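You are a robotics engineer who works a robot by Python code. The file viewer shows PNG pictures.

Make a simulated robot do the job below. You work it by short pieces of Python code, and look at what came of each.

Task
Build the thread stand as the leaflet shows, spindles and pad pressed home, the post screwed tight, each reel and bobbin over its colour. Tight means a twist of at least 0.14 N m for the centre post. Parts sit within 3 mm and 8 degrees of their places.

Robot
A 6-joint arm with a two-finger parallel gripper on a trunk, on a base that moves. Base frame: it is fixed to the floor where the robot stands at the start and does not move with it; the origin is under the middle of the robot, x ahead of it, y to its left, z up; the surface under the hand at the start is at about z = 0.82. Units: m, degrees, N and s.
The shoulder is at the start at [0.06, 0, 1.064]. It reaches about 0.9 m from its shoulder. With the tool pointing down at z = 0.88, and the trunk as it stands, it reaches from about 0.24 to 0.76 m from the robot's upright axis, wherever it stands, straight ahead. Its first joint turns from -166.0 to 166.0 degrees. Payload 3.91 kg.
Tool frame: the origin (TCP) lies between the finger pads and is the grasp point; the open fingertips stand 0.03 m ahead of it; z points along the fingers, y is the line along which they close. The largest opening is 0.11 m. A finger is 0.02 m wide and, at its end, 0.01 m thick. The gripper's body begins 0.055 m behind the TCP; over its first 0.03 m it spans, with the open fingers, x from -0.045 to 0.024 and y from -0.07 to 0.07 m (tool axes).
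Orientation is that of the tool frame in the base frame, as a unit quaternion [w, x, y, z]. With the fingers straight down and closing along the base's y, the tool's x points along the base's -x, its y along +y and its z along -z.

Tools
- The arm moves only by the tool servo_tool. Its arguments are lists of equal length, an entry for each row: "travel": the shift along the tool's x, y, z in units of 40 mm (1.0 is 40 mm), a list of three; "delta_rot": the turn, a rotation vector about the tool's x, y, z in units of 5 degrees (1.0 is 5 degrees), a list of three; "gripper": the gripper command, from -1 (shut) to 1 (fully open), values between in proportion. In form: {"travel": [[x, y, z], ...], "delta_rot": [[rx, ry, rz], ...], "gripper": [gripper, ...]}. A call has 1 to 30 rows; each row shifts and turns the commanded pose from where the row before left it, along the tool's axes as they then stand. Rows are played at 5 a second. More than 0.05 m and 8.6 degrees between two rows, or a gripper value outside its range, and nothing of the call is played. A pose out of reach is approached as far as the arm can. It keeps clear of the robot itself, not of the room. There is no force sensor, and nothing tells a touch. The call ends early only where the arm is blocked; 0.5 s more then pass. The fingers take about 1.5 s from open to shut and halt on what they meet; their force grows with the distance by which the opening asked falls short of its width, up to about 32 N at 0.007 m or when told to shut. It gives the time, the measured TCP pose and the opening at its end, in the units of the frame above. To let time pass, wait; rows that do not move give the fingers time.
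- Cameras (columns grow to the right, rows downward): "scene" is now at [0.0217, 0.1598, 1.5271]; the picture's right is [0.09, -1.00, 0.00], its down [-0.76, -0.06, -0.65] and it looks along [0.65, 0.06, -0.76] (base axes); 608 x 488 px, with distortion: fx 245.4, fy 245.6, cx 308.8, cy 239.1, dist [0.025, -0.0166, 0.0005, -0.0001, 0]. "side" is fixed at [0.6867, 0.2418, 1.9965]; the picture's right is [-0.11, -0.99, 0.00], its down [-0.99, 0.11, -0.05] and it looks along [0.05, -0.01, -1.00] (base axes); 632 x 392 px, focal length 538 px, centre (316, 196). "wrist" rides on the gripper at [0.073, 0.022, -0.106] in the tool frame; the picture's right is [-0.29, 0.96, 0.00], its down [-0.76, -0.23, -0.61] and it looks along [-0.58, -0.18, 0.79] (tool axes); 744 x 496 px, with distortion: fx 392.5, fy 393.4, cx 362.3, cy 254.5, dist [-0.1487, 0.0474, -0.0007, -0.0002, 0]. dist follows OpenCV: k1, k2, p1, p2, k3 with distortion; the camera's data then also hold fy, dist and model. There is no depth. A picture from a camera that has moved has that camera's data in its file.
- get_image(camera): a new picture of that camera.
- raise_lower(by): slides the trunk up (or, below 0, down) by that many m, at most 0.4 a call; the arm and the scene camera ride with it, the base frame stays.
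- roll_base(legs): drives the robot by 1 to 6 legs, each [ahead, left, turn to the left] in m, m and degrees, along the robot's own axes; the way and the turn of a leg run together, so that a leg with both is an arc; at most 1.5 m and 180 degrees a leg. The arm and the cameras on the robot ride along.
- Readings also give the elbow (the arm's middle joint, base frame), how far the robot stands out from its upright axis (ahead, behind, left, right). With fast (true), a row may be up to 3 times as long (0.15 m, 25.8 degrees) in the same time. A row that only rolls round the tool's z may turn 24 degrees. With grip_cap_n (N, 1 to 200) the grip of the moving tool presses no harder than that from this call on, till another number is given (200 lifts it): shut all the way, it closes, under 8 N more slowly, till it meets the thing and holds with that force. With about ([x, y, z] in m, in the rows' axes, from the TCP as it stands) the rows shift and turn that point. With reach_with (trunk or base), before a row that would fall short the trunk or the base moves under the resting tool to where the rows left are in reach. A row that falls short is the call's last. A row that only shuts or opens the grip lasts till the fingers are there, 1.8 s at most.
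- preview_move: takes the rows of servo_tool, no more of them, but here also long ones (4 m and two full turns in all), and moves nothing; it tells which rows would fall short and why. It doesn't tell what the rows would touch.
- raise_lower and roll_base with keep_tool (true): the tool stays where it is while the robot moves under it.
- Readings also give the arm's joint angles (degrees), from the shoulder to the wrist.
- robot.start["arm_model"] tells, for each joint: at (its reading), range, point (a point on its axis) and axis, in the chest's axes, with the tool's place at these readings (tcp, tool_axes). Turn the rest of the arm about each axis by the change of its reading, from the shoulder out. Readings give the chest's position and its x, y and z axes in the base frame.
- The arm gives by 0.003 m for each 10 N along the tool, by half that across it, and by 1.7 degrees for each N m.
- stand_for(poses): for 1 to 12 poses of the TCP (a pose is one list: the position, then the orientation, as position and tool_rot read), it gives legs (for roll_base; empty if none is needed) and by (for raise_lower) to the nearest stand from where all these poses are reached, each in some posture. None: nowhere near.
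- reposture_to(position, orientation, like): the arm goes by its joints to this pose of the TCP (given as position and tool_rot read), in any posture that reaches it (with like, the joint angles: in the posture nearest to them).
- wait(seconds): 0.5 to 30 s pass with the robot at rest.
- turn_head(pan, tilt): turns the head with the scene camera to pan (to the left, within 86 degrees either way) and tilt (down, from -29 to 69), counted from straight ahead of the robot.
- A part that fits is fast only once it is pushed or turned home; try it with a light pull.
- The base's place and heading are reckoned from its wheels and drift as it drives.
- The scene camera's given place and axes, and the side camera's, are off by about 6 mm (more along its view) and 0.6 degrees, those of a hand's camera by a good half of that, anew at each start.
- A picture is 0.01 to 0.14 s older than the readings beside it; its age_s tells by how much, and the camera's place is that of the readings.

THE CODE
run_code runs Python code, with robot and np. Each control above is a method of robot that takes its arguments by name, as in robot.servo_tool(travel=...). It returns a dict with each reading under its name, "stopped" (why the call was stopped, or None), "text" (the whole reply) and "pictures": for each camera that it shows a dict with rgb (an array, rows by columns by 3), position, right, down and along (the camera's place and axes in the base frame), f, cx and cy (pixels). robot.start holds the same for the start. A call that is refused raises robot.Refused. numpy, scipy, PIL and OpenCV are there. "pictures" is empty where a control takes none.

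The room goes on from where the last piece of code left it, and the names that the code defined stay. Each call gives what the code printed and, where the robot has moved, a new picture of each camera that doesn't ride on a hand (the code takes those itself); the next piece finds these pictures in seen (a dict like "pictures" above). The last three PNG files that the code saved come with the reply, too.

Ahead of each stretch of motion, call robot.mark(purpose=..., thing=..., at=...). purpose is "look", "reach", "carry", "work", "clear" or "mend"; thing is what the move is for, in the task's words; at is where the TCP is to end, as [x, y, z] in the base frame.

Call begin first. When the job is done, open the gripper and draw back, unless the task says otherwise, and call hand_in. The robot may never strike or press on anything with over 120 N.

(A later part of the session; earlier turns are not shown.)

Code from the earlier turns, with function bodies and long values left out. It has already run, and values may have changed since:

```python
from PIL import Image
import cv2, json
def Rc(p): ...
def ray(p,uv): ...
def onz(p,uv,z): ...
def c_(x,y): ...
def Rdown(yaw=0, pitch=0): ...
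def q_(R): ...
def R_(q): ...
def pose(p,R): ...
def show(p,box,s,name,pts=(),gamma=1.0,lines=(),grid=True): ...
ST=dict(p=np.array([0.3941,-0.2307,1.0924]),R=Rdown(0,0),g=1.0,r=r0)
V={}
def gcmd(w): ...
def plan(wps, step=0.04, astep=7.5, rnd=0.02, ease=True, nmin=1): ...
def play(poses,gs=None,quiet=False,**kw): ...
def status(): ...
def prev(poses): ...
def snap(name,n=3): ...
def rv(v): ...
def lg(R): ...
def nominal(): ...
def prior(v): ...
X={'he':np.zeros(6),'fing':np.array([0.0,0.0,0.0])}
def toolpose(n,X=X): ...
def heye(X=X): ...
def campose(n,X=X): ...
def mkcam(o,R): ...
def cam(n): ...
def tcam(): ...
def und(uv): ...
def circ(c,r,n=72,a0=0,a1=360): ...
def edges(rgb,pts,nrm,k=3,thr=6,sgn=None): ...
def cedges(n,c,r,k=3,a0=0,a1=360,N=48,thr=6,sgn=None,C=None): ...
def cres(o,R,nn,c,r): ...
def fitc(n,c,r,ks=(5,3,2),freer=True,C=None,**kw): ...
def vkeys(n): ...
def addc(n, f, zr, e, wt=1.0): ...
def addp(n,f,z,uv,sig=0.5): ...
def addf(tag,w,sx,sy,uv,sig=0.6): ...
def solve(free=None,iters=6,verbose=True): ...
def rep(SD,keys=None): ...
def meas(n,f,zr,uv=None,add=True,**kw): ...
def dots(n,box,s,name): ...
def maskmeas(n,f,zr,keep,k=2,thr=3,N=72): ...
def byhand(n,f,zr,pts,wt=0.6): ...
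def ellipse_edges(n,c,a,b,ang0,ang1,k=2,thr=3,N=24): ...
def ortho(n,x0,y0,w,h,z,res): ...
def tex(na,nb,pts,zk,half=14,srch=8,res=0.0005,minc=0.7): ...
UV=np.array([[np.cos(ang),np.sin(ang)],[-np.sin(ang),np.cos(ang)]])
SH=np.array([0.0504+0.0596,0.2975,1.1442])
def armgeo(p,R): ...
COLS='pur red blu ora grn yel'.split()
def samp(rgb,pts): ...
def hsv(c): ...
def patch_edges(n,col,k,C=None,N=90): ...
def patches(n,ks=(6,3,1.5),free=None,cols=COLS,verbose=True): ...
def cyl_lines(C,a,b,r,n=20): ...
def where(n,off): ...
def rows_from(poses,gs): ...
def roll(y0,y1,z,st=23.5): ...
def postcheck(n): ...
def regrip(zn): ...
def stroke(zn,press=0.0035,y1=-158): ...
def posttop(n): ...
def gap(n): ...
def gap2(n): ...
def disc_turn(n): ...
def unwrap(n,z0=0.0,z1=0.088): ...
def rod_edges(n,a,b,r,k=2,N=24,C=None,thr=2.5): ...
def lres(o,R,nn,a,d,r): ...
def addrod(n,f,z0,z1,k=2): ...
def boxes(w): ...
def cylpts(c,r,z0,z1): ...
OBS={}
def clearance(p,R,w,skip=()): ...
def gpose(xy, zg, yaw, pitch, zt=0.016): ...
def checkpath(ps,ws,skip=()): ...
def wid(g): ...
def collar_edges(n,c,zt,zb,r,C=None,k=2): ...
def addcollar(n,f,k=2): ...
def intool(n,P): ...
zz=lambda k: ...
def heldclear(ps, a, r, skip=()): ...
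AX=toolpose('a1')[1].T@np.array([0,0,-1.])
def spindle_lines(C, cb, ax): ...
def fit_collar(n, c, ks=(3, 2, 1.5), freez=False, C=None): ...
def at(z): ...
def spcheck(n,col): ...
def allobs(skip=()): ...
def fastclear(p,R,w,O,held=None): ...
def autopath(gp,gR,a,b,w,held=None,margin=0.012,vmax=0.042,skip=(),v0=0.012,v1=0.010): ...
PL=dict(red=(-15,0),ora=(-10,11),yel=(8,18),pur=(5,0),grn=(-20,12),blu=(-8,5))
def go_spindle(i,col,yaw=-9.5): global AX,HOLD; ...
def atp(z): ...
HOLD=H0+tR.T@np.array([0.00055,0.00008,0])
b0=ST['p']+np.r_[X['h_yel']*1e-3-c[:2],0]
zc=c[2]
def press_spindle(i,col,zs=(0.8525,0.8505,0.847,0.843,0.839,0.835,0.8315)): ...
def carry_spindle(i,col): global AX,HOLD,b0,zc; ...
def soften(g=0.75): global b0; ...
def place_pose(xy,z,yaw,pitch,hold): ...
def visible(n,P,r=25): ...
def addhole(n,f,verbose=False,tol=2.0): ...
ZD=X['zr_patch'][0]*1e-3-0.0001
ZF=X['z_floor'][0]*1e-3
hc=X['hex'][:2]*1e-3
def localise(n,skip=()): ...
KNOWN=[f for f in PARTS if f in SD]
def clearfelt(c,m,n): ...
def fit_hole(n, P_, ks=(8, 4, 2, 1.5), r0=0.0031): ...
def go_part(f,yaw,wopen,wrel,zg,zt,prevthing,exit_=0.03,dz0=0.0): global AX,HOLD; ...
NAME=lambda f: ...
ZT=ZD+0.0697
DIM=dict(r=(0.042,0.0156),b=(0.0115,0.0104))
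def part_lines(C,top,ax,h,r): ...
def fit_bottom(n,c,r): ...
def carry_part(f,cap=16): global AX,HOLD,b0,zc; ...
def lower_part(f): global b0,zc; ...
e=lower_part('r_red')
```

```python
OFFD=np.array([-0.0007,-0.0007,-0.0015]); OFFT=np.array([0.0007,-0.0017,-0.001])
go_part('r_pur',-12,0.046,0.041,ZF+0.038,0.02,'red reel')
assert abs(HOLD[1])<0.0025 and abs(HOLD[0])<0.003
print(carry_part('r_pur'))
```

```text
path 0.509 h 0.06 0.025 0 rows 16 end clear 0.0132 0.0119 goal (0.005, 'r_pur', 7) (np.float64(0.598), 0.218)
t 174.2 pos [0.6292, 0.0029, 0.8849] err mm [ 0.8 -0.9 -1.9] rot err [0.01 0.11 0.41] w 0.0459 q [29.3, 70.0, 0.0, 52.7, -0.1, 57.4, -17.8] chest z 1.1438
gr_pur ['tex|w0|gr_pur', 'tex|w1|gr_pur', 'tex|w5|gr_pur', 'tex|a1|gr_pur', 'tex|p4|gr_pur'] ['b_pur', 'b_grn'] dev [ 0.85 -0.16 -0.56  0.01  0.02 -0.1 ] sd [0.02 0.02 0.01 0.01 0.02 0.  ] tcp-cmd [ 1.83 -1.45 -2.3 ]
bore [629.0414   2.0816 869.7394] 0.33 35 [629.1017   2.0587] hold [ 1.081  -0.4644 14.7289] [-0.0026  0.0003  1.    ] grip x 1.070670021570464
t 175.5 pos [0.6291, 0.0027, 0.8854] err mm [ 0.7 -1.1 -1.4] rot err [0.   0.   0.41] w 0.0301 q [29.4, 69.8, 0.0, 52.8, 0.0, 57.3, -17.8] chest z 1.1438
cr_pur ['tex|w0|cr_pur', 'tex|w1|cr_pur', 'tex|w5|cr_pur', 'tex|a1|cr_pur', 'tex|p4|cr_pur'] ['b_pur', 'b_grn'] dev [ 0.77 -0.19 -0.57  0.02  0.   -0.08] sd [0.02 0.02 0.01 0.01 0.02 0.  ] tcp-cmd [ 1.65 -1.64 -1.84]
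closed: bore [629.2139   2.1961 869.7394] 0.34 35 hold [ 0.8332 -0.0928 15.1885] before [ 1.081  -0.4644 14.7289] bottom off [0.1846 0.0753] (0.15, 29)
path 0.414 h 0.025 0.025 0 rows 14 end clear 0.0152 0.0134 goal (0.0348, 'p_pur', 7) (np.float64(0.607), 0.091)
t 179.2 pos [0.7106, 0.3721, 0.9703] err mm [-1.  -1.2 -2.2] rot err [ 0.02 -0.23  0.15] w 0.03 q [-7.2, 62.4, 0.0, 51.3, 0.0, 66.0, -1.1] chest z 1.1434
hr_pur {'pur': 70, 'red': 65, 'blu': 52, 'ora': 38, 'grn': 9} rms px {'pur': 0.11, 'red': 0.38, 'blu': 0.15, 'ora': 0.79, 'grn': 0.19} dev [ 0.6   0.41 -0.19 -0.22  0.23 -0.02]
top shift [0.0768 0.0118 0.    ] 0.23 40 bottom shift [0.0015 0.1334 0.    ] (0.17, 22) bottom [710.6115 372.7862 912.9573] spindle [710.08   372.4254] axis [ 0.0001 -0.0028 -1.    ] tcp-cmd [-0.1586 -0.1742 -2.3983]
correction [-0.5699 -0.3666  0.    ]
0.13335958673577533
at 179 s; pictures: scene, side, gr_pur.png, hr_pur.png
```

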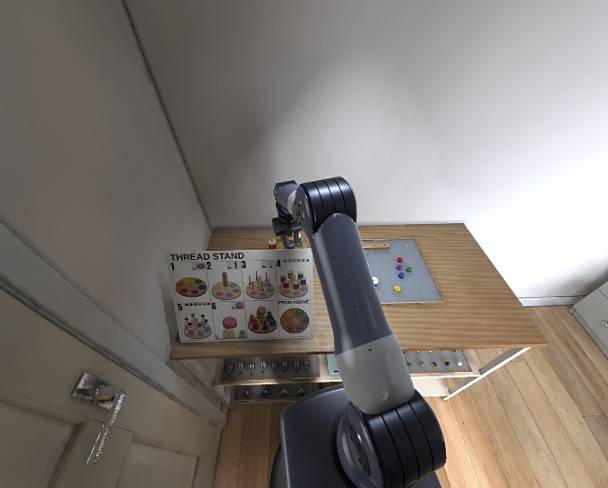

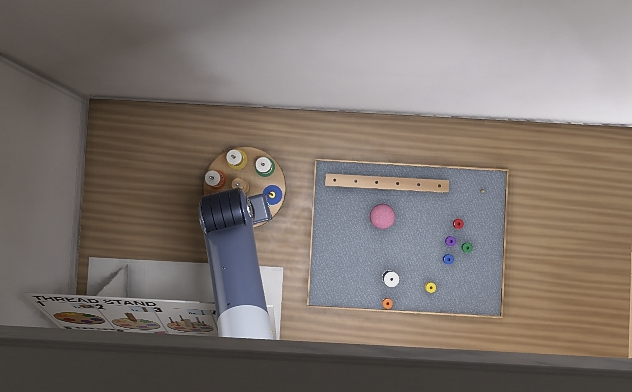

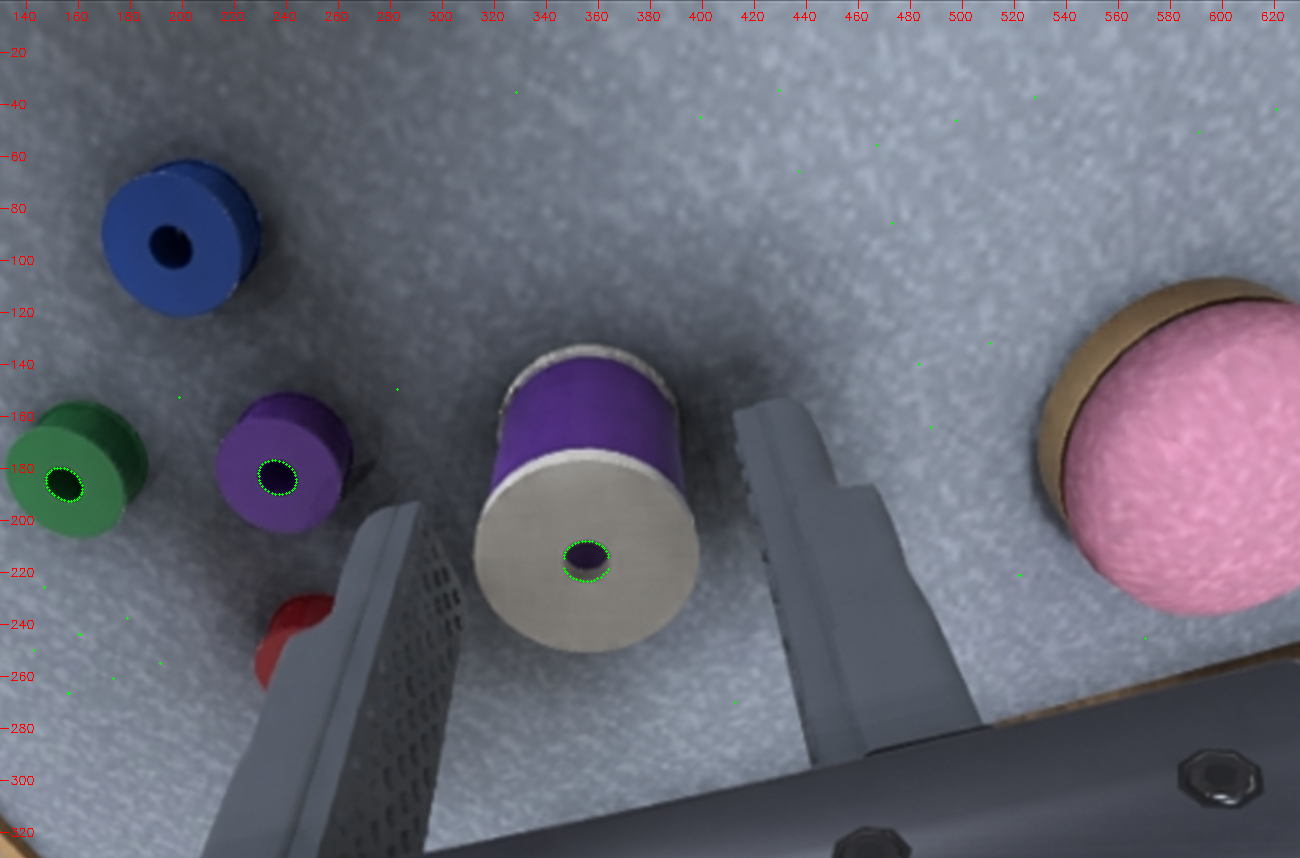

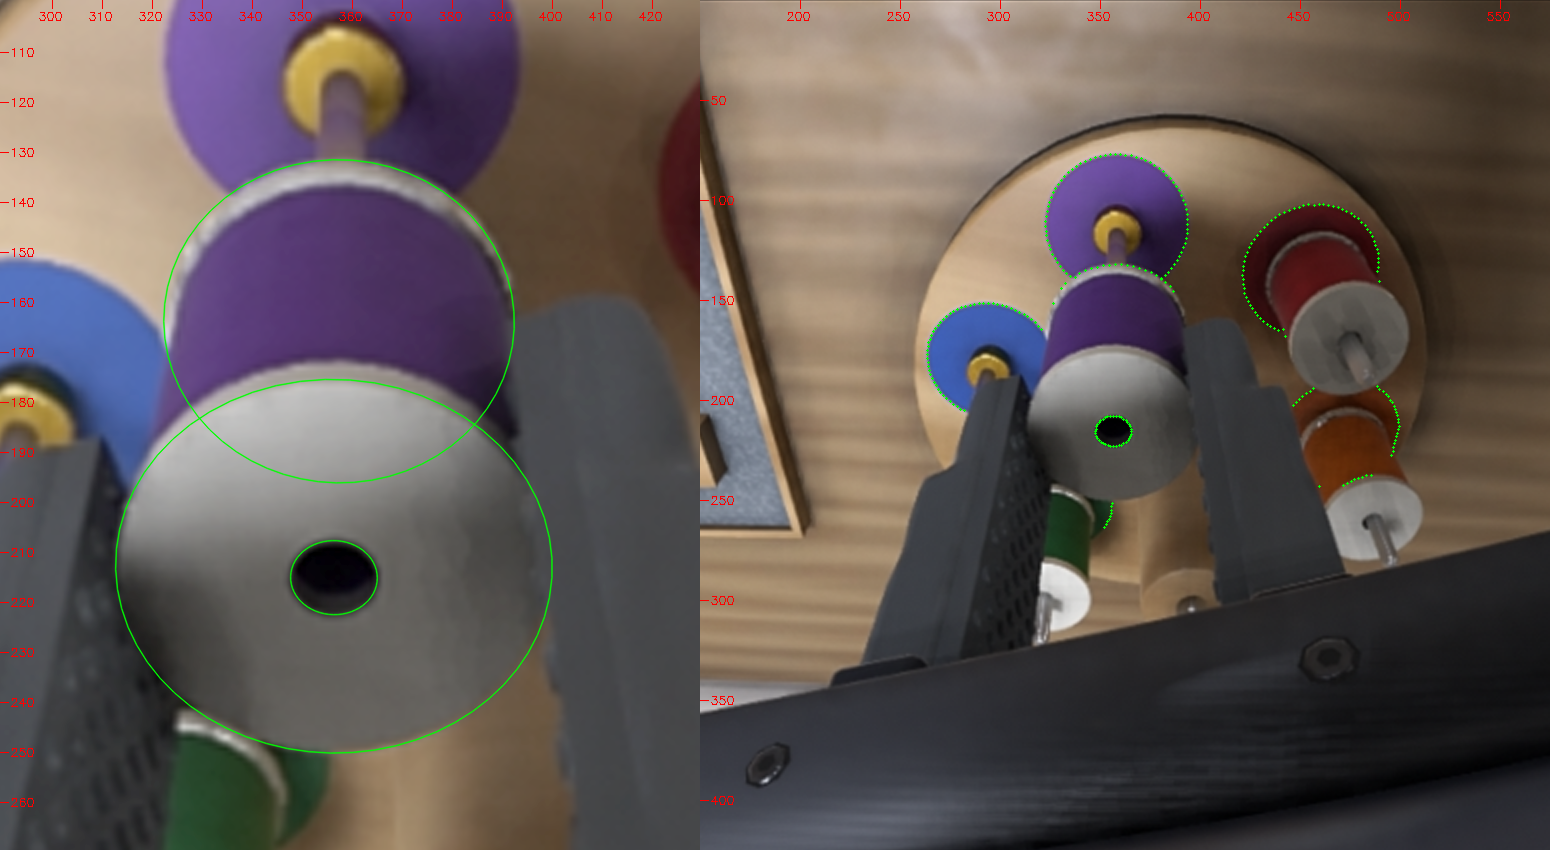

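```python
_pe=patch_edges
def occluders():
    o=[(hc,0.0135,ZD,ZD+0.101)]
    for c in COLS:
        if 'or_'+c in OBS: o.append((X['h_'+c]*1e-3,0.017,ZD+0.007,ZD+0.051))
        if 'ob_'+c in OBS: o.append((X['h_'+c]*1e-3,0.012,ZD+0.05,ZD+0.063))
    return o
def patch_edges(n,col,k,C=None,N=90):
    e=_pe(n,col,k,C,N)
    if not len(e): return e
    C=C or cam(n); v=ray(C,e.reshape(-1,2)); o=C['position']; ok=np.ones(len(e),bool)
    for c,r,z0,z1 in occluders():
        for z in np.linspace(z0,z1,14):
            q=o[:2]+v[:,:2]*((z-o[2])/v[:,2])[:,None]; ok&=np.linalg.norm(q-c,axis=1)>r
    if k<=1.5:
        res=cres(o,Rc(C),und(e),np.r_[X['h_'+col],X['zr_patch'][0]]*1e-3,X['zr_patch'][1]*1e-3); ok&=np.abs(res)<0.6
    return e[ok]
n='hr_pur'; X['v:'+n][:]=0; patches(n,ks=(6,3,1.5,1.5)); bot=where(n,HOLD+0.042*AX); b0=ST['p']+np.r_[X['h_pur']*1e-3-bot[:2],0]; zc=bot[2]; print((b0-ST['p'])*1e3)
e=lower_part('r_pur'); print(e); assert e<1.6
```

```text
hr_pur {'pur': 70, 'red': 59, 'blu': 52, 'ora': 20, 'grn': 10} rms px {'pur': 0.09, 'red': 0.12, 'blu': 0.11, 'ora': 0.16, 'grn': 0.09} dev [-0.01  0.03 -0.04 -0.04 -0.02 -0.06]
[-0.175  -0.1471  0.    ]
t 181.1 pos [0.7103, 0.3713, 0.9054] err mm [-1.1 -1.9 -2. ] rot err [ 0.02 -0.23  0.15] w 0.03 q [-7.2, 68.6, 0.0, 51.4, 0.1, 59.8, -1.2] chest z 1.1434
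sr_pur {'pur': 53, 'red': 49, 'blu': 36, 'grn': 21} rms px {'pur': 0.14, 'red': 0.14, 'blu': 0.12, 'grn': 0.12} dev [ 0.41  0.47 -0.35 -0.01  0.04 -0.04]
top if rigid [709.8974 371.575  889.9314] wanted [710.08   372.4254 889.6546] tcp-cmd [-0.7552 -1.4388 -2.2725]
0.9128120531636742
at 181 s; pictures: scene, side, sr_pur.png
```

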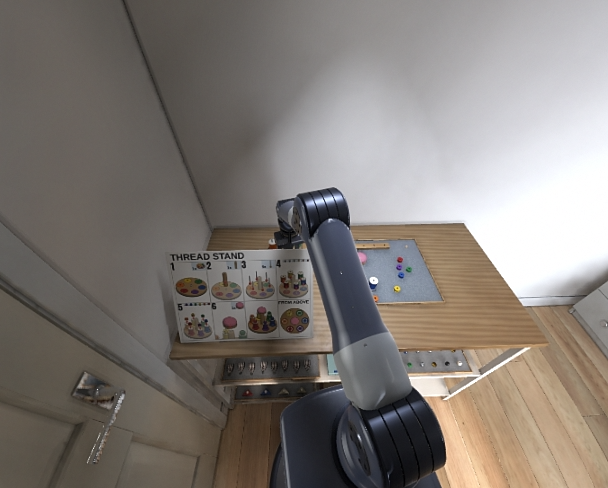

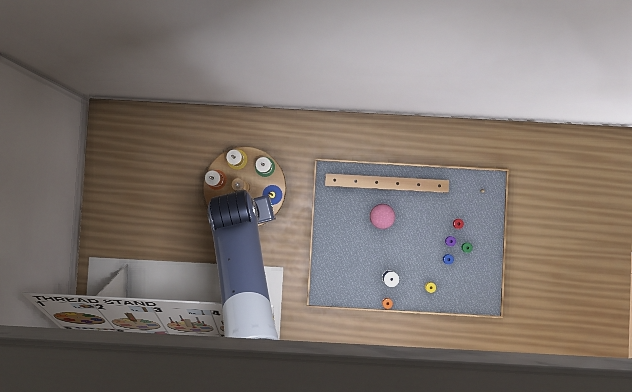

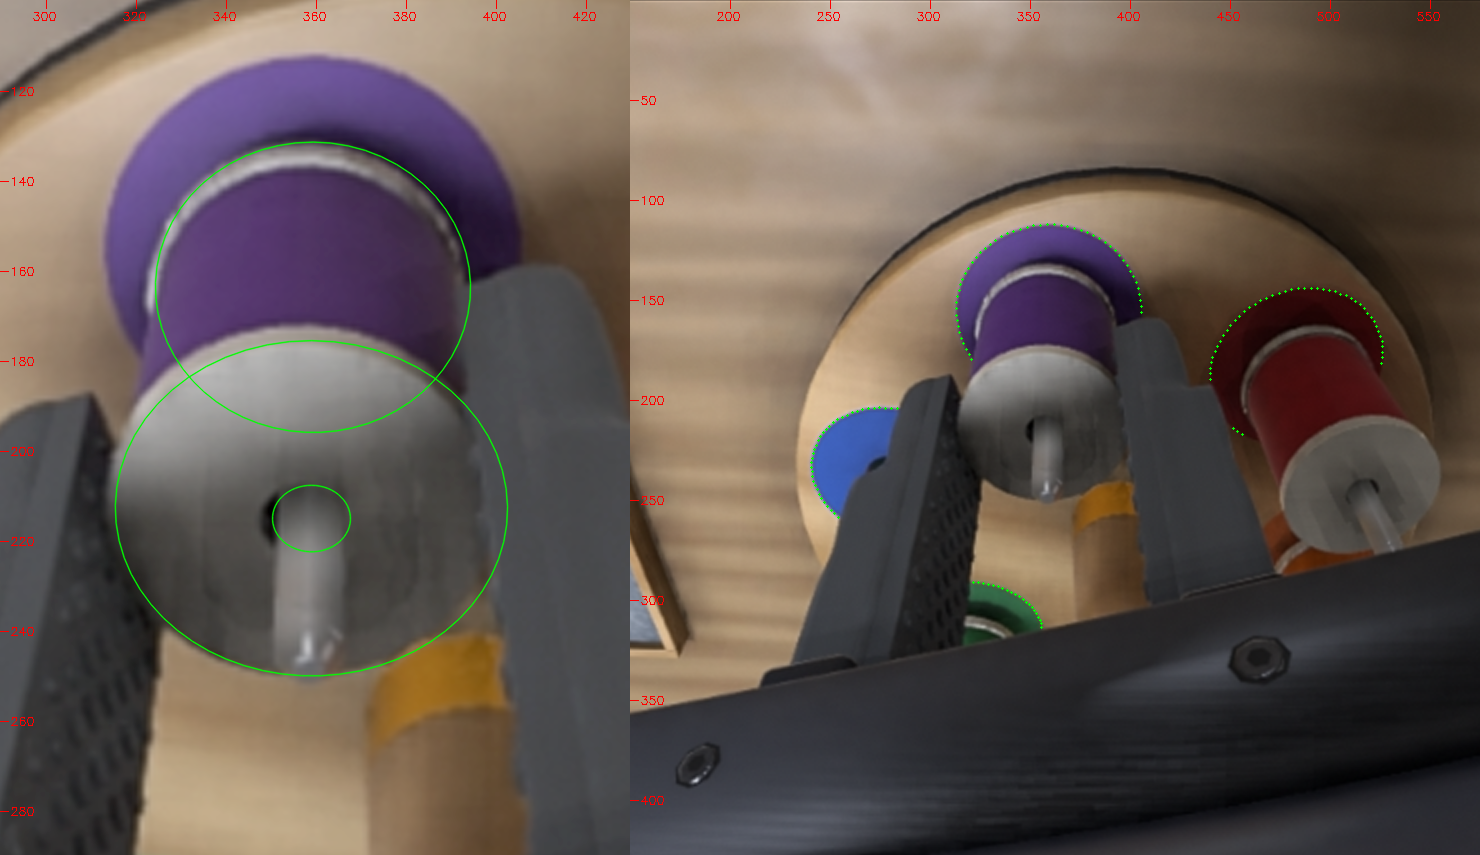

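```python
OFFD=np.array([-0.0007,-0.0008,-0.0019]); OFFT=np.array([0.001,-0.0016,-0.0016])
print(clearance(*gpose(X['h_blu']*1e-3,ZD+0.046,20,4,0.02),0.041,['p_blu']))
go_part('r_blu',-8,0.046,0.041,ZF+0.038,0.02,'purple reel')
assert abs(HOLD[1])<0.0025 and abs(HOLD[0])<0.003
print(carry_part('r_blu'))
```

```text
(0.0063, 'or_pur', 5)
path 0.393 h 0.04 0.04 0 rows 13 end clear 0.0132 0.013 goal (0.0065, 'r_blu', 7) (np.float64(0.466), 0.169)
t 185.4 pos [0.5436, 0.0948, 0.8855] err mm [ 1.3 -2.3 -1.8] rot err [-0.19  0.11  0.42] w 0.045 q [25.2, 55.5, 0.0, 86.8, 1.7, 33.7, -19.2] chest z 1.1437
gr_blu ['tex|w0|gr_blu', 'tex|w7|gr_blu'] ['b_grn', 'b_yel'] dev [ 0.76 -0.52 -0.2  -0.08 -0.07  0.05] sd [0.03 0.02 0.02 0.01 0.02 0.01] tcp-cmd [ 1.44 -2.25 -2.21]
bore [544.4893  95.4857 869.7394] 0.27 34 [544.6606  95.3137] hold [ 0.3938  0.8045 15.3705] [0.0697 0.0052 0.9976] grip x 0.6708122052259374
t 186.9 pos [0.5427, 0.0948, 0.885] err mm [ 0.4 -2.3 -2.3] rot err [-0.18  0.22  0.42] w 0.0302 q [25.3, 55.6, 0.0, 86.6, 1.7, 34.0, -19.4] chest z 1.1437
cr_blu ['tex|w0|cr_blu', 'tex|w7|cr_blu'] ['b_grn', 'b_yel'] dev [0.1  0.14 0.2  0.03 0.01 0.09] sd [0.03 0.02 0.02 0.01 0.02 0.01] tcp-cmd [ 1.18 -2.89 -2.29]
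closed: bore [544.7878  93.8645 869.7394] 0.27 31 hold [-0.3429 -0.13   15.3448] before [ 0.3938  0.8045 15.3705] bottom off [ 0.0223 -0.2671] (0.14, 30)
path 0.344 h 0.025 0.025 0 rows 12 end clear 0.0152 0.0137 goal (0.0234, 'post', 4) (np.float64(0.626), 0.095)
t 190.1 pos [0.7479, 0.3239, 0.9708] err mm [ 0.1 -0.1 -2.2] rot err [-0.01 -0.08  0.39] w 0.0302 q [-2.1, 65.7, 0.0, 44.6, 1.5, 65.7, -19.1] chest z 1.1434
hr_blu {'pur': 40, 'red': 60, 'blu': 76, 'ora': 43} rms px {'pur': 0.12, 'red': 0.12, 'blu': 0.12, 'ora': 0.13} dev [ 0.12  0.69  0.05  0.04 -0.03 -0.06]
top shift [0.0622 0.0767 0.    ] 0.24 40 bottom shift [-0.0418  0.0999  0.    ] (0.12, 27) bottom [749.4834 324.6758 913.9368] spindle [748.5067 323.7846] axis [ 0.0038  0.0052 -1.    ] tcp-cmd [ 0.1739  0.0316 -1.8211]
correction [-1.0078 -0.9296  0.    ]
0.10828595793147555
at 190 s; pictures: scene, side, gr_blu.png, hr_blu.png
```

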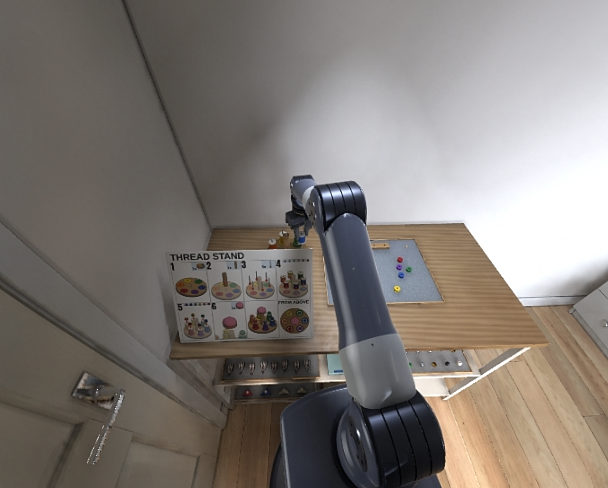

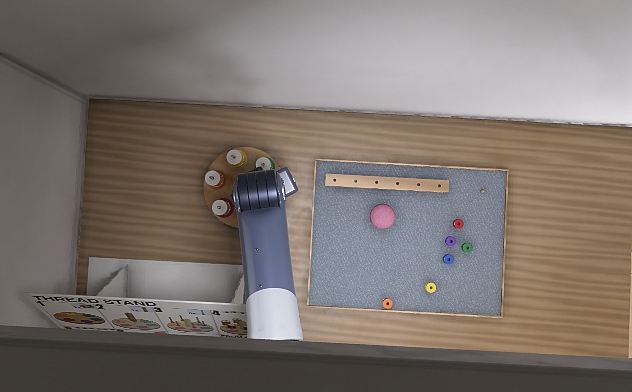

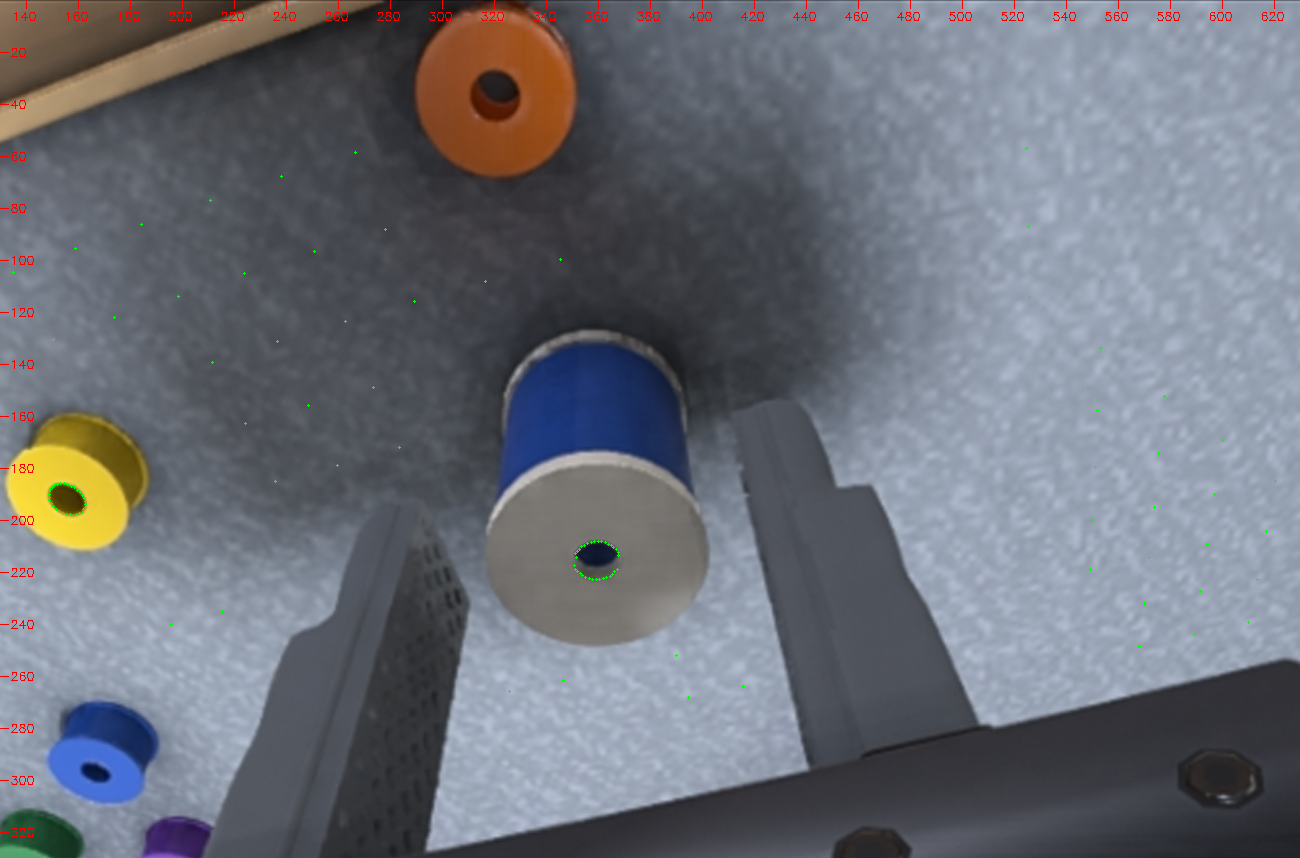

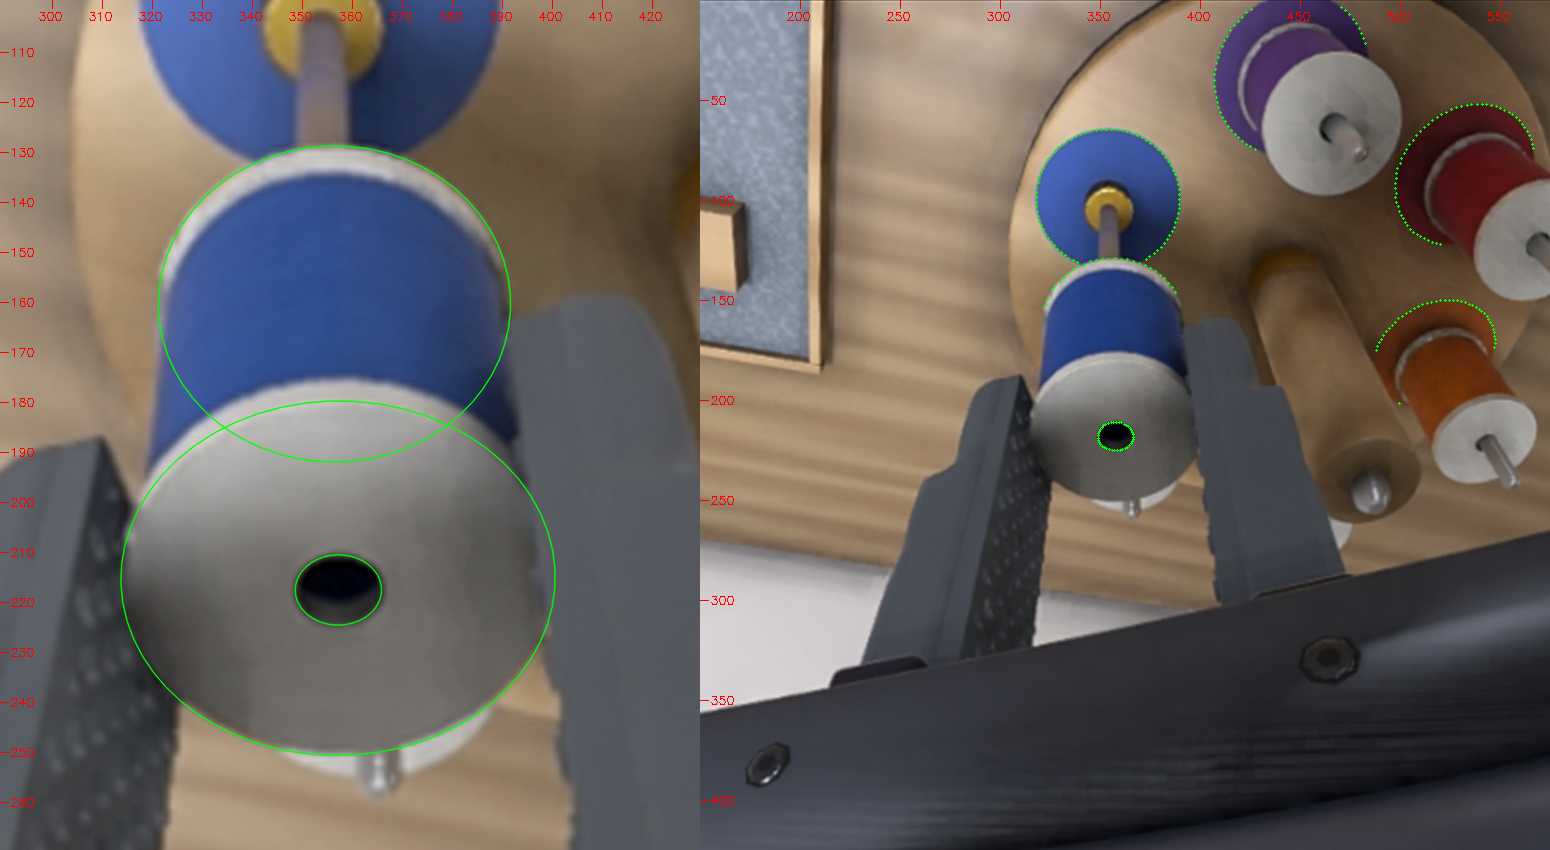

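```python
e=lower_part('r_blu'); print(e); assert e<1.6
for f in ['b_'+c for c in COLS]:
    out=[]
    for n in ['gr_ora','gr_red','gr_pur','gr_blu','cr_blu','cr_pur']:
        P_=np.r_[X[f],X['zr_bhole'][0]]*1e-3
        if visible(n,P_):
            c,rms,k=fit_hole(n,P_)
            if rms<0.35 and k>25: out.append(c[:2]*1e3)
    print(f,X[f],np.round(out,1).tolist())
    if f not in KNOWN and out: X[f]=np.median(out,0)
    OBS[f]=cylpts(X[f]*1e-3,0.0105,ZF,ZF+0.0115)
ov={}
C=cam('gr_blu')
print([ (onz(C,np.array(uv),z)[:2]@UV.T*1e3).round(1) for uv in[(160.,42.5),(240.,12.5)] for z in (ZF+0.004,ZF+0.008)],X['b_ora']@UV.T)
show(V['gr_blu'],(130,0,370,90),6,'a.png',gamma=0.7)
show(V['w0'],(640,40,744,110),12,'b.png',gamma=0.7)
```

```text
t 192.0 pos [0.7477, 0.3229, 0.9048] err mm [ 0.9 -0.3 -2.3] rot err [ 0.11 -0.06  0.4 ] w 0.0302 q [-2.0, 71.6, 0.0, 44.9, 1.6, 59.5, -19.4] chest z 1.1434
sr_blu {'pur': 57, 'red': 36, 'blu': 56, 'ora': 45, 'grn': 13} rms px {'pur': 0.13, 'red': 0.12, 'blu': 0.13, 'ora': 0.15, 'grn': 0.09} dev [ 0.53 -0.41 -0.03 -0.01 -0.05 -0.03]
top if rigid [748.4034 323.026  889.6046] wanted [748.5067 323.7846 889.6546] tcp-cmd [ 0.1775 -0.5836 -2.1692]
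0.7672192822107728
b_pur [606.2389 -44.253 ] [[606.4, -44.2], [606.3, -44.3]]
b_red [641.3557 -65.3055] []
b_blu [568.5095 -34.4769] [[568.5, -34.4], [568.6, -34.4], [568.6, -34.4], [568.4, -34.4]]
b_ora [491.7882 106.0709] []
b_grn [588.5988 -77.5578] [[588.7, -77.5], [588.8, -77.5], [588.7, -77.5]]
b_yel [513.6852  10.2716] [[513.7, 10.3], [513.7, 10.3], [513.7, 10.3]]
[array([452. , 127.5]), array([451.8, 129.5]), array([452. , 160.2]), array([451.7, 161.3])] [467.5369 185.7846]
at 192 s; pictures: scene, side, sr_blu.png, a.png, b.png
```

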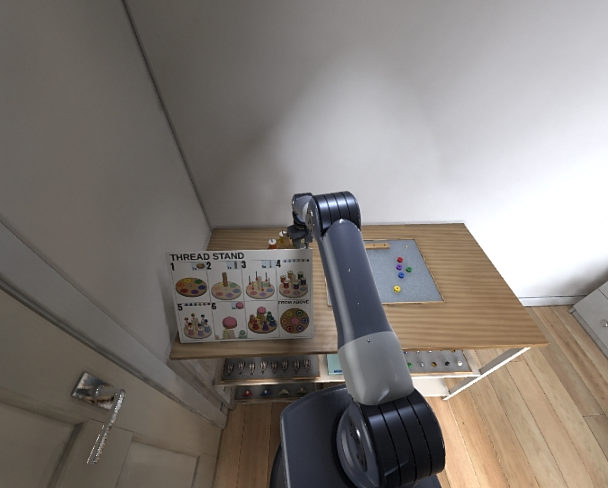

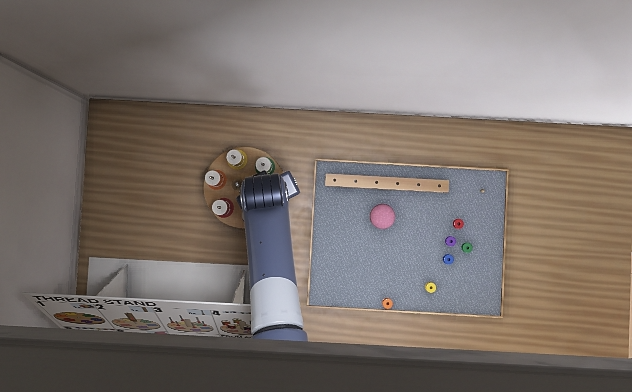

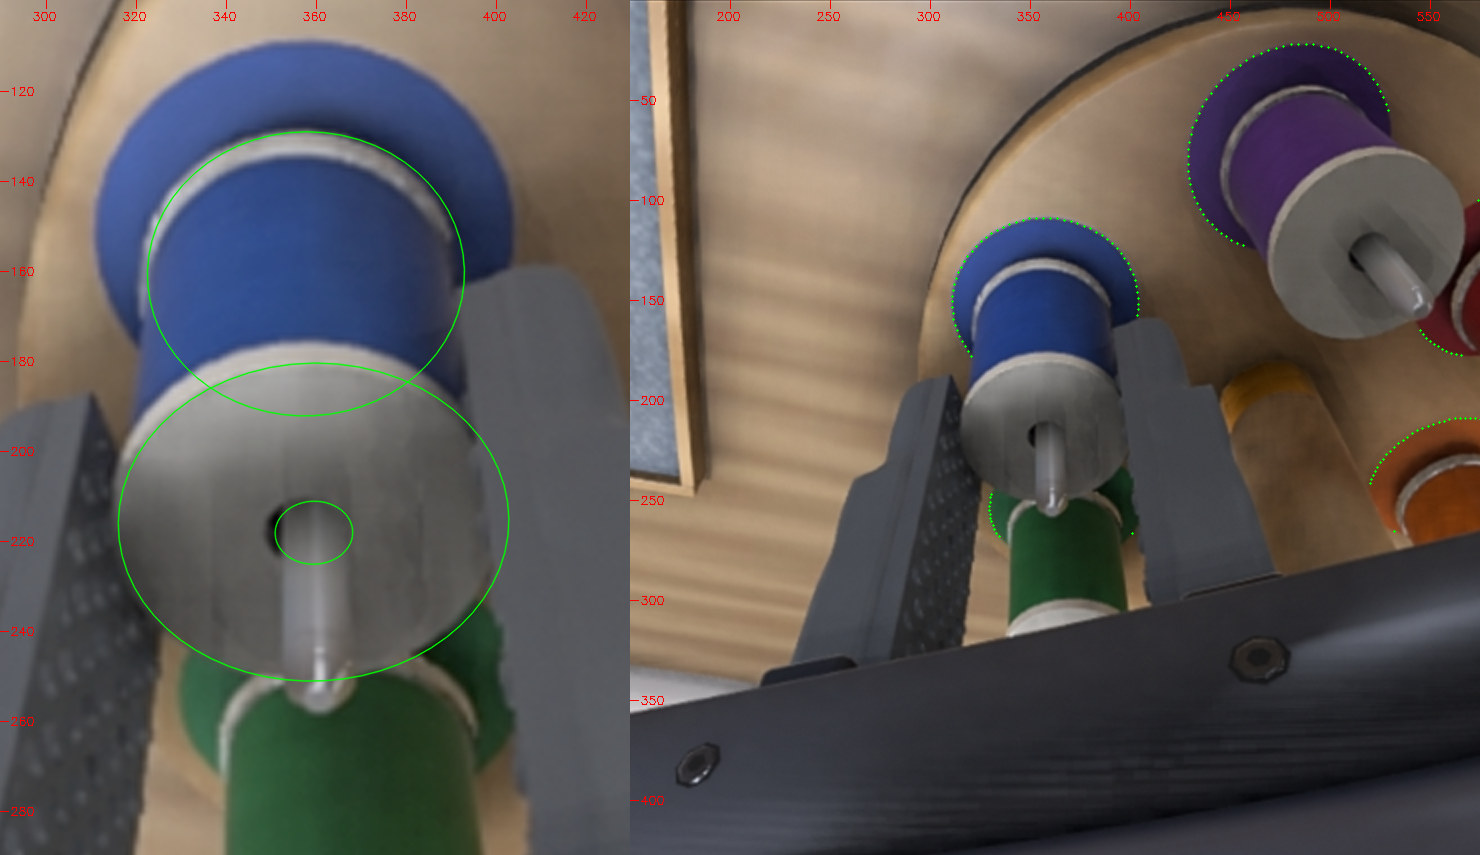

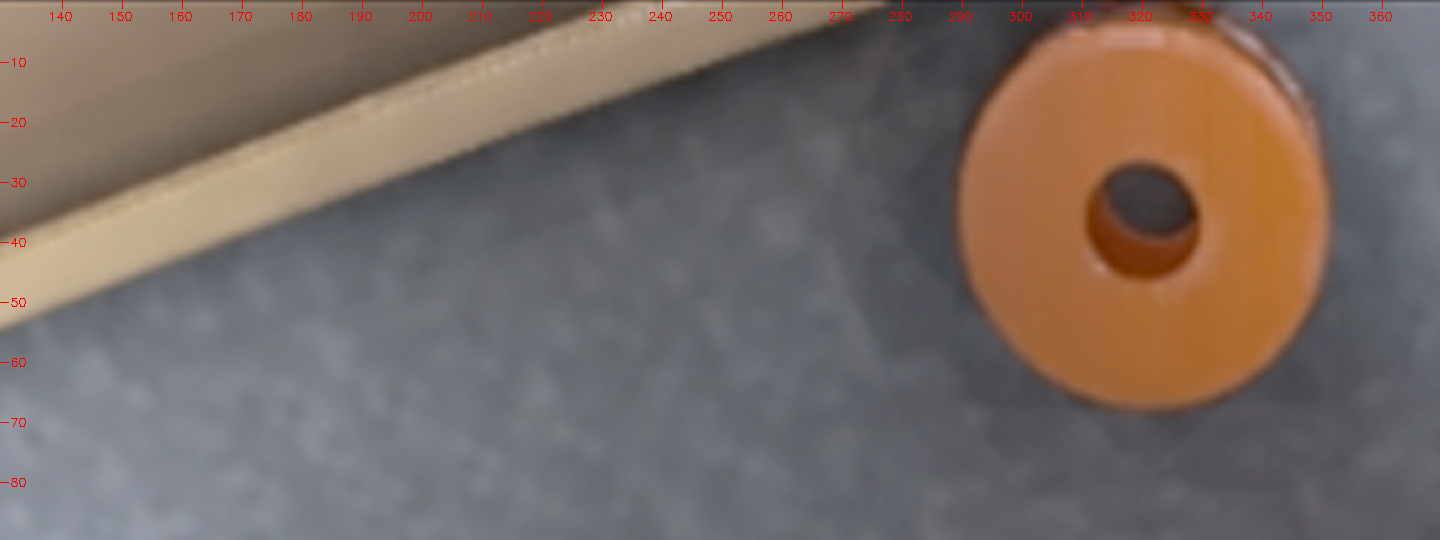

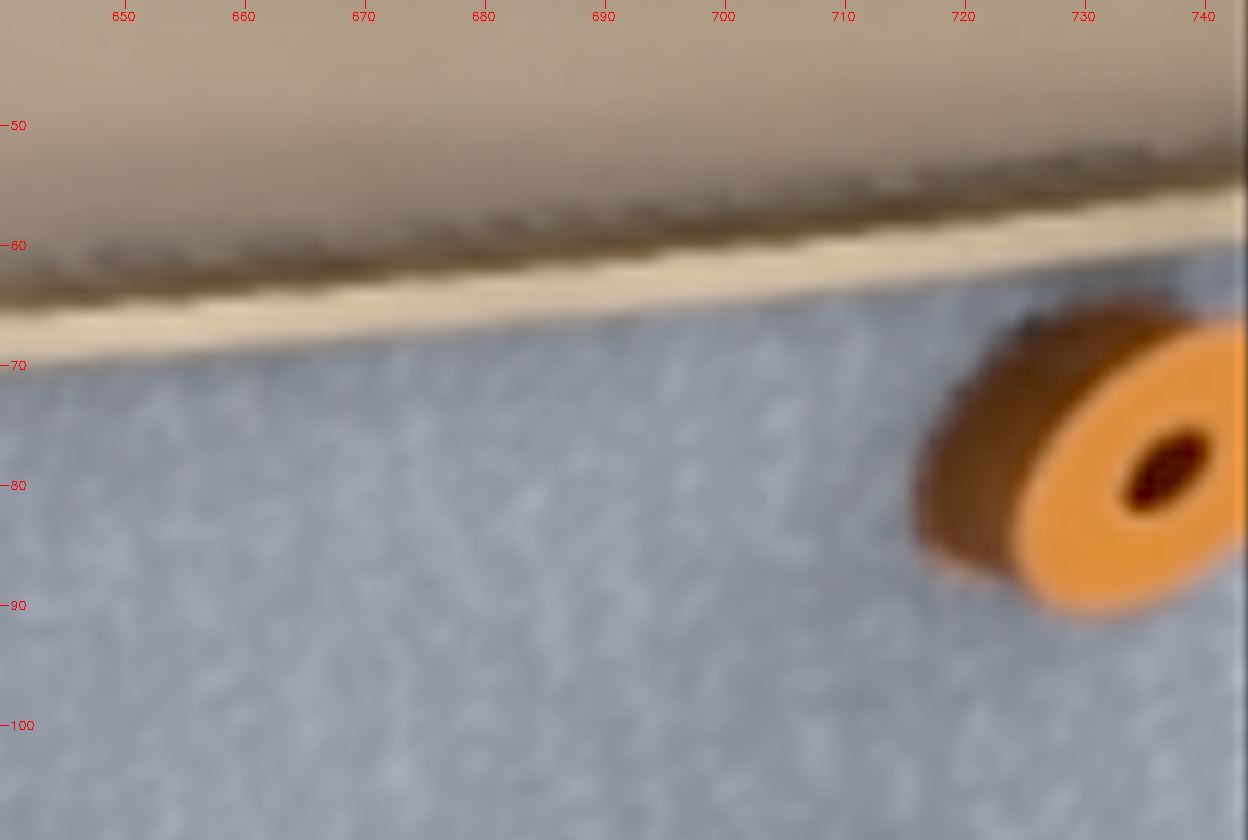

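```python
X['b_ora']=onz(cam('gr_blu'),np.array([320.4,36.4]),X['zr_bhole'][0]*1e-3)[:2]*1e3; print(X['b_ora']); KNOWN+=['b_blu']
OBS['b_ora']=cylpts(X['b_ora']*1e-3,0.0105,ZF,ZF+0.0115)
OBS['rim']=np.array([np.r_[np.array([0.452,v])@UV,z] for v in np.arange(-0.05,0.35,0.004) for z in(ZF+0.003,ZF+0.007)])
def zgb(col): return ZF+0.0022+0.01*np.sin(np.radians(PL[col][1]))
PL['blu']=(8,2); PL['ora']=(35,11)
gone=[]
for col in ['blu','grn','red','pur','yel','ora']:
    f='b_'+col; az=np.degrees(np.arctan2(X[f][1]*1e-3-SH[1],X[f][0]*1e-3-SH[0]))
    print(f,'az',round(az),[(yaw,clearance(*gpose(X[f]*1e-3,zgb(col),yaw,PL[col][1],0.03),0.034,gone+[f])[0]) for yaw in(-60,-45,-35,-25,-10,5,20)],armgeo(*gpose(X[f]*1e-3,zgb(col),-30,PL[col][1],0.03)))
    P_=gpose(X['h_'+col]*1e-3,zgb(col)-ZF+ZD+0.05,*PL[col],0.03); print('    place',clearance(*P_,0.032,['p_'+col,'or_'+col]),armgeo(*P_))
    gone.append(f)
```

```text
[490.6448 106.0954]
b_blu az -36 [(-60, 0.0072), (-45, 0.0134), (-35, 0.0166), (-25, 0.0163), (-10, 0.0103), (5, 0.0075), (20, 0.009)] (np.float64(0.563), 0.254)
    place (0.0154, 'post', 5) (np.float64(0.631), 0.06)
b_grn az -38 [(-60, 0.0), (-45, 0.0), (-35, 0.0), (-25, 0.0), (-10, 0.0), (5, 0.0021), (20, 0.0086)] (np.float64(0.573), 0.272)
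    place (0.0197, 'or_yel', 4) (np.float64(0.665), 0.044)
b_red az -34 [(-60, 0.0146), (-45, 0.0194), (-35, 0.0228), (-25, 0.0222), (-10, 0.0172), (5, 0.012), (20, 0.0053)] (np.float64(0.632), 0.241)
    place (0.0197, 'or_pur', 7) (np.float64(0.624), 0.049)
b_pur az -35 [(-60, 0.0742), (-45, 0.0802), (-35, 0.0818), (-25, 0.083), (-10, 0.0787), (5, 0.0709), (20, 0.0642)] (np.float64(0.608), 0.245)
    place (0.0184, 'or_red', 4) (np.float64(0.605), 0.055)
b_yel az -35 [(-60, 0.0197), (-45, 0.0229), (-35, 0.0264), (-25, 0.0309), (-10, 0.0391), (5, 0.0314), (20, 0.0249)] (np.float64(0.439), 0.237)
    place (0.0186, 'or_grn', 7) (np.float64(0.664), 0.04)
b_ora az -27 [(-60, 0.0), (-45, 0.0), (-35, 0.0), (-25, 0.0), (-10, 0.0034), (5, 0.0), (20, 0.0)] (np.float64(0.39), 0.168)
    place (0.0188, 'post', 8) (np.float64(0.658), 0.043)
at 192 s; pictures: none, as the robot has not moved
```

```python
OFFT=np.array([0.0013,-0.0019,-0.0019]); OFFD=np.array([-0.0004,-0.0006,-0.0019])
TEXREF=['w0','w1','w5','gr_pur','gr_blu','gr_ora','gr_red']
go_part('b_blu',-26,0.034,0.040,zgb('blu'),0.03,'blue reel')
print('fingertips above felt',(where('gb_blu',[0.01,0,0.03])[2]-ZF)*1e3)
```

```text
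path 0.47 h 0.04 0.04 -0.02 rows 15 end clear 0.0132 0.0132 goal (0.0084, 'b_blu', 7) (np.float64(0.561), 0.254)
t 196.8 pos [0.5682, -0.0338, 0.8615] err mm [ 1.9 -1.8 -0.7] rot err [ 0.08 -0.14  0.1 ] w 0.0341 q [35.8, 67.7, 0.0, 63.6, 0.7, 46.6, -10.8] chest z 1.1445
gb_blu ['tex|w0|gb_blu', 'tex|w1|gb_blu', 'tex|gr_pur|gb_blu', 'tex|gr_blu|gb_blu', 'tex|gr_ora|gb_blu'] [] dev [-0.04  0.02 -1.45 -0.01  0.06  0.05] sd [0.01 0.01 0.01 0.02 0.02 0.  ] tcp-cmd [ 1.73 -1.63 -2.42]
bore [568.5287 -34.4107 839.2593] 0.29 40 [568.5162 -34.3998] hold [-0.0634 -0.486  20.5306] [ 0.0354 -0.0022  0.9994] grip x 0.2534598835242637
fingertips above felt 1.6732319784940053
at 197 s; pictures: scene, side, gb_blu.png
```

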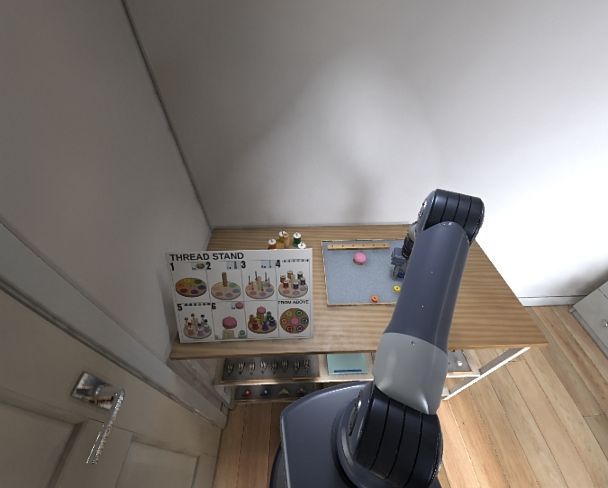

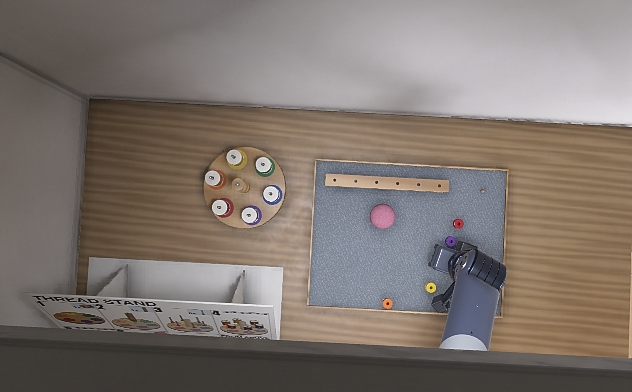

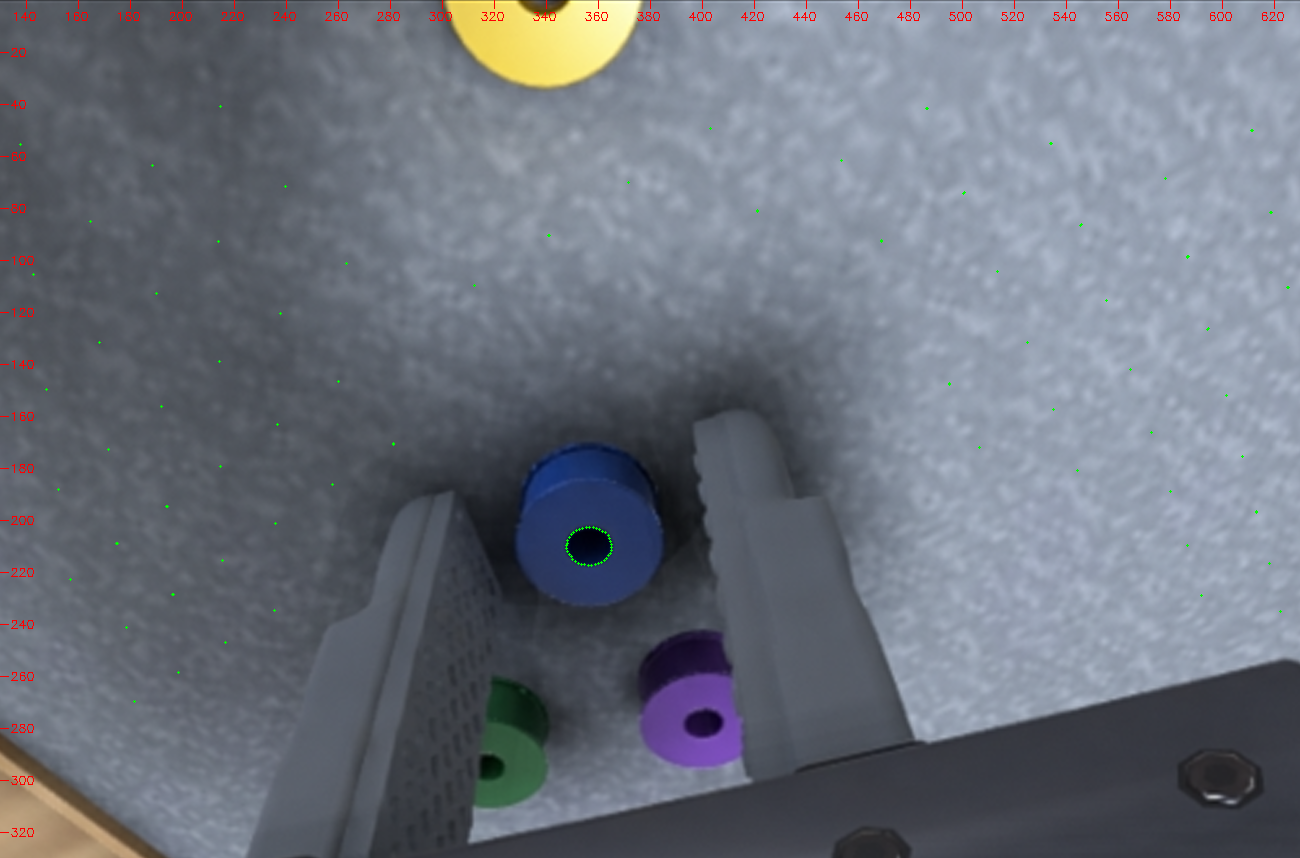

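```python
print(carry_part('b_blu',cap=12))
```

```text
t 198.5 pos [0.5669, -0.0343, 0.8603] err mm [ 0.6 -2.3 -1.9] rot err [ 0.16 -0.27  0.24] w 0.02 q [35.9, 67.6, 0.0, 63.9, 0.8, 46.4, -10.9] chest z 1.1445
cb_blu ['tex|w0|cb_blu', 'tex|w1|cb_blu', 'tex|gr_pur|cb_blu', 'tex|gr_blu|cb_blu', 'tex|gr_ora|cb_blu'] [] dev [ 0.04 -0.05 -0.19 -0.05 -0.06 -0.02] sd [0.01 0.01 0.01 0.02 0.01 0.  ] tcp-cmd [ 0.97 -1.67 -2.14]
closed: bore [568.5307 -34.3162 839.2593] 0.38 40 hold [-0.6158 -0.0614 20.8381] before [-0.0634 -0.486  20.5306] bottom off [1.0837 0.1829] (0.38, 14)
path 0.434 h 0.025 0.025 0 rows 14 end clear 0.0152 0.0137 goal (0.0108, 'p_blu', 7) (np.float64(0.631), 0.077)
t 202.7 pos [0.7484, 0.324, 0.9466] err mm [ 0.8 -0.3 -1.5] rot err [-0.14  0.04  0.14] w 0.02 q [-2.4, 68.9, 0.0, 42.6, 0.3, 66.5, -6.1] chest z 1.1428
hb_blu {'pur': 32, 'red': 59, 'blu': 58, 'ora': 61, 'yel': 27} rms px {'pur': 0.08, 'red': 0.13, 'blu': 0.09, 'ora': 0.15, 'yel': 0.12} dev [ 0.19  0.23 -0.2   0.04 -0.01 -0.05]
top shift [-0.0235 -0.1091  0.    ] 0.38 39 bottom shift [-0.4499 -0.7452  0.    ] (0.21, 25) bottom [748.7267 324.1521 913.632 ] spindle [748.5067 323.7846] axis [-0.0037 -0.0046 -1.    ] tcp-cmd [-0.1677 -0.2279 -2.1221]
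correction [-0.2082 -0.313   0.    ]
0.8704995366271822
at 203 s; pictures: scene, side, hb_blu.png
```

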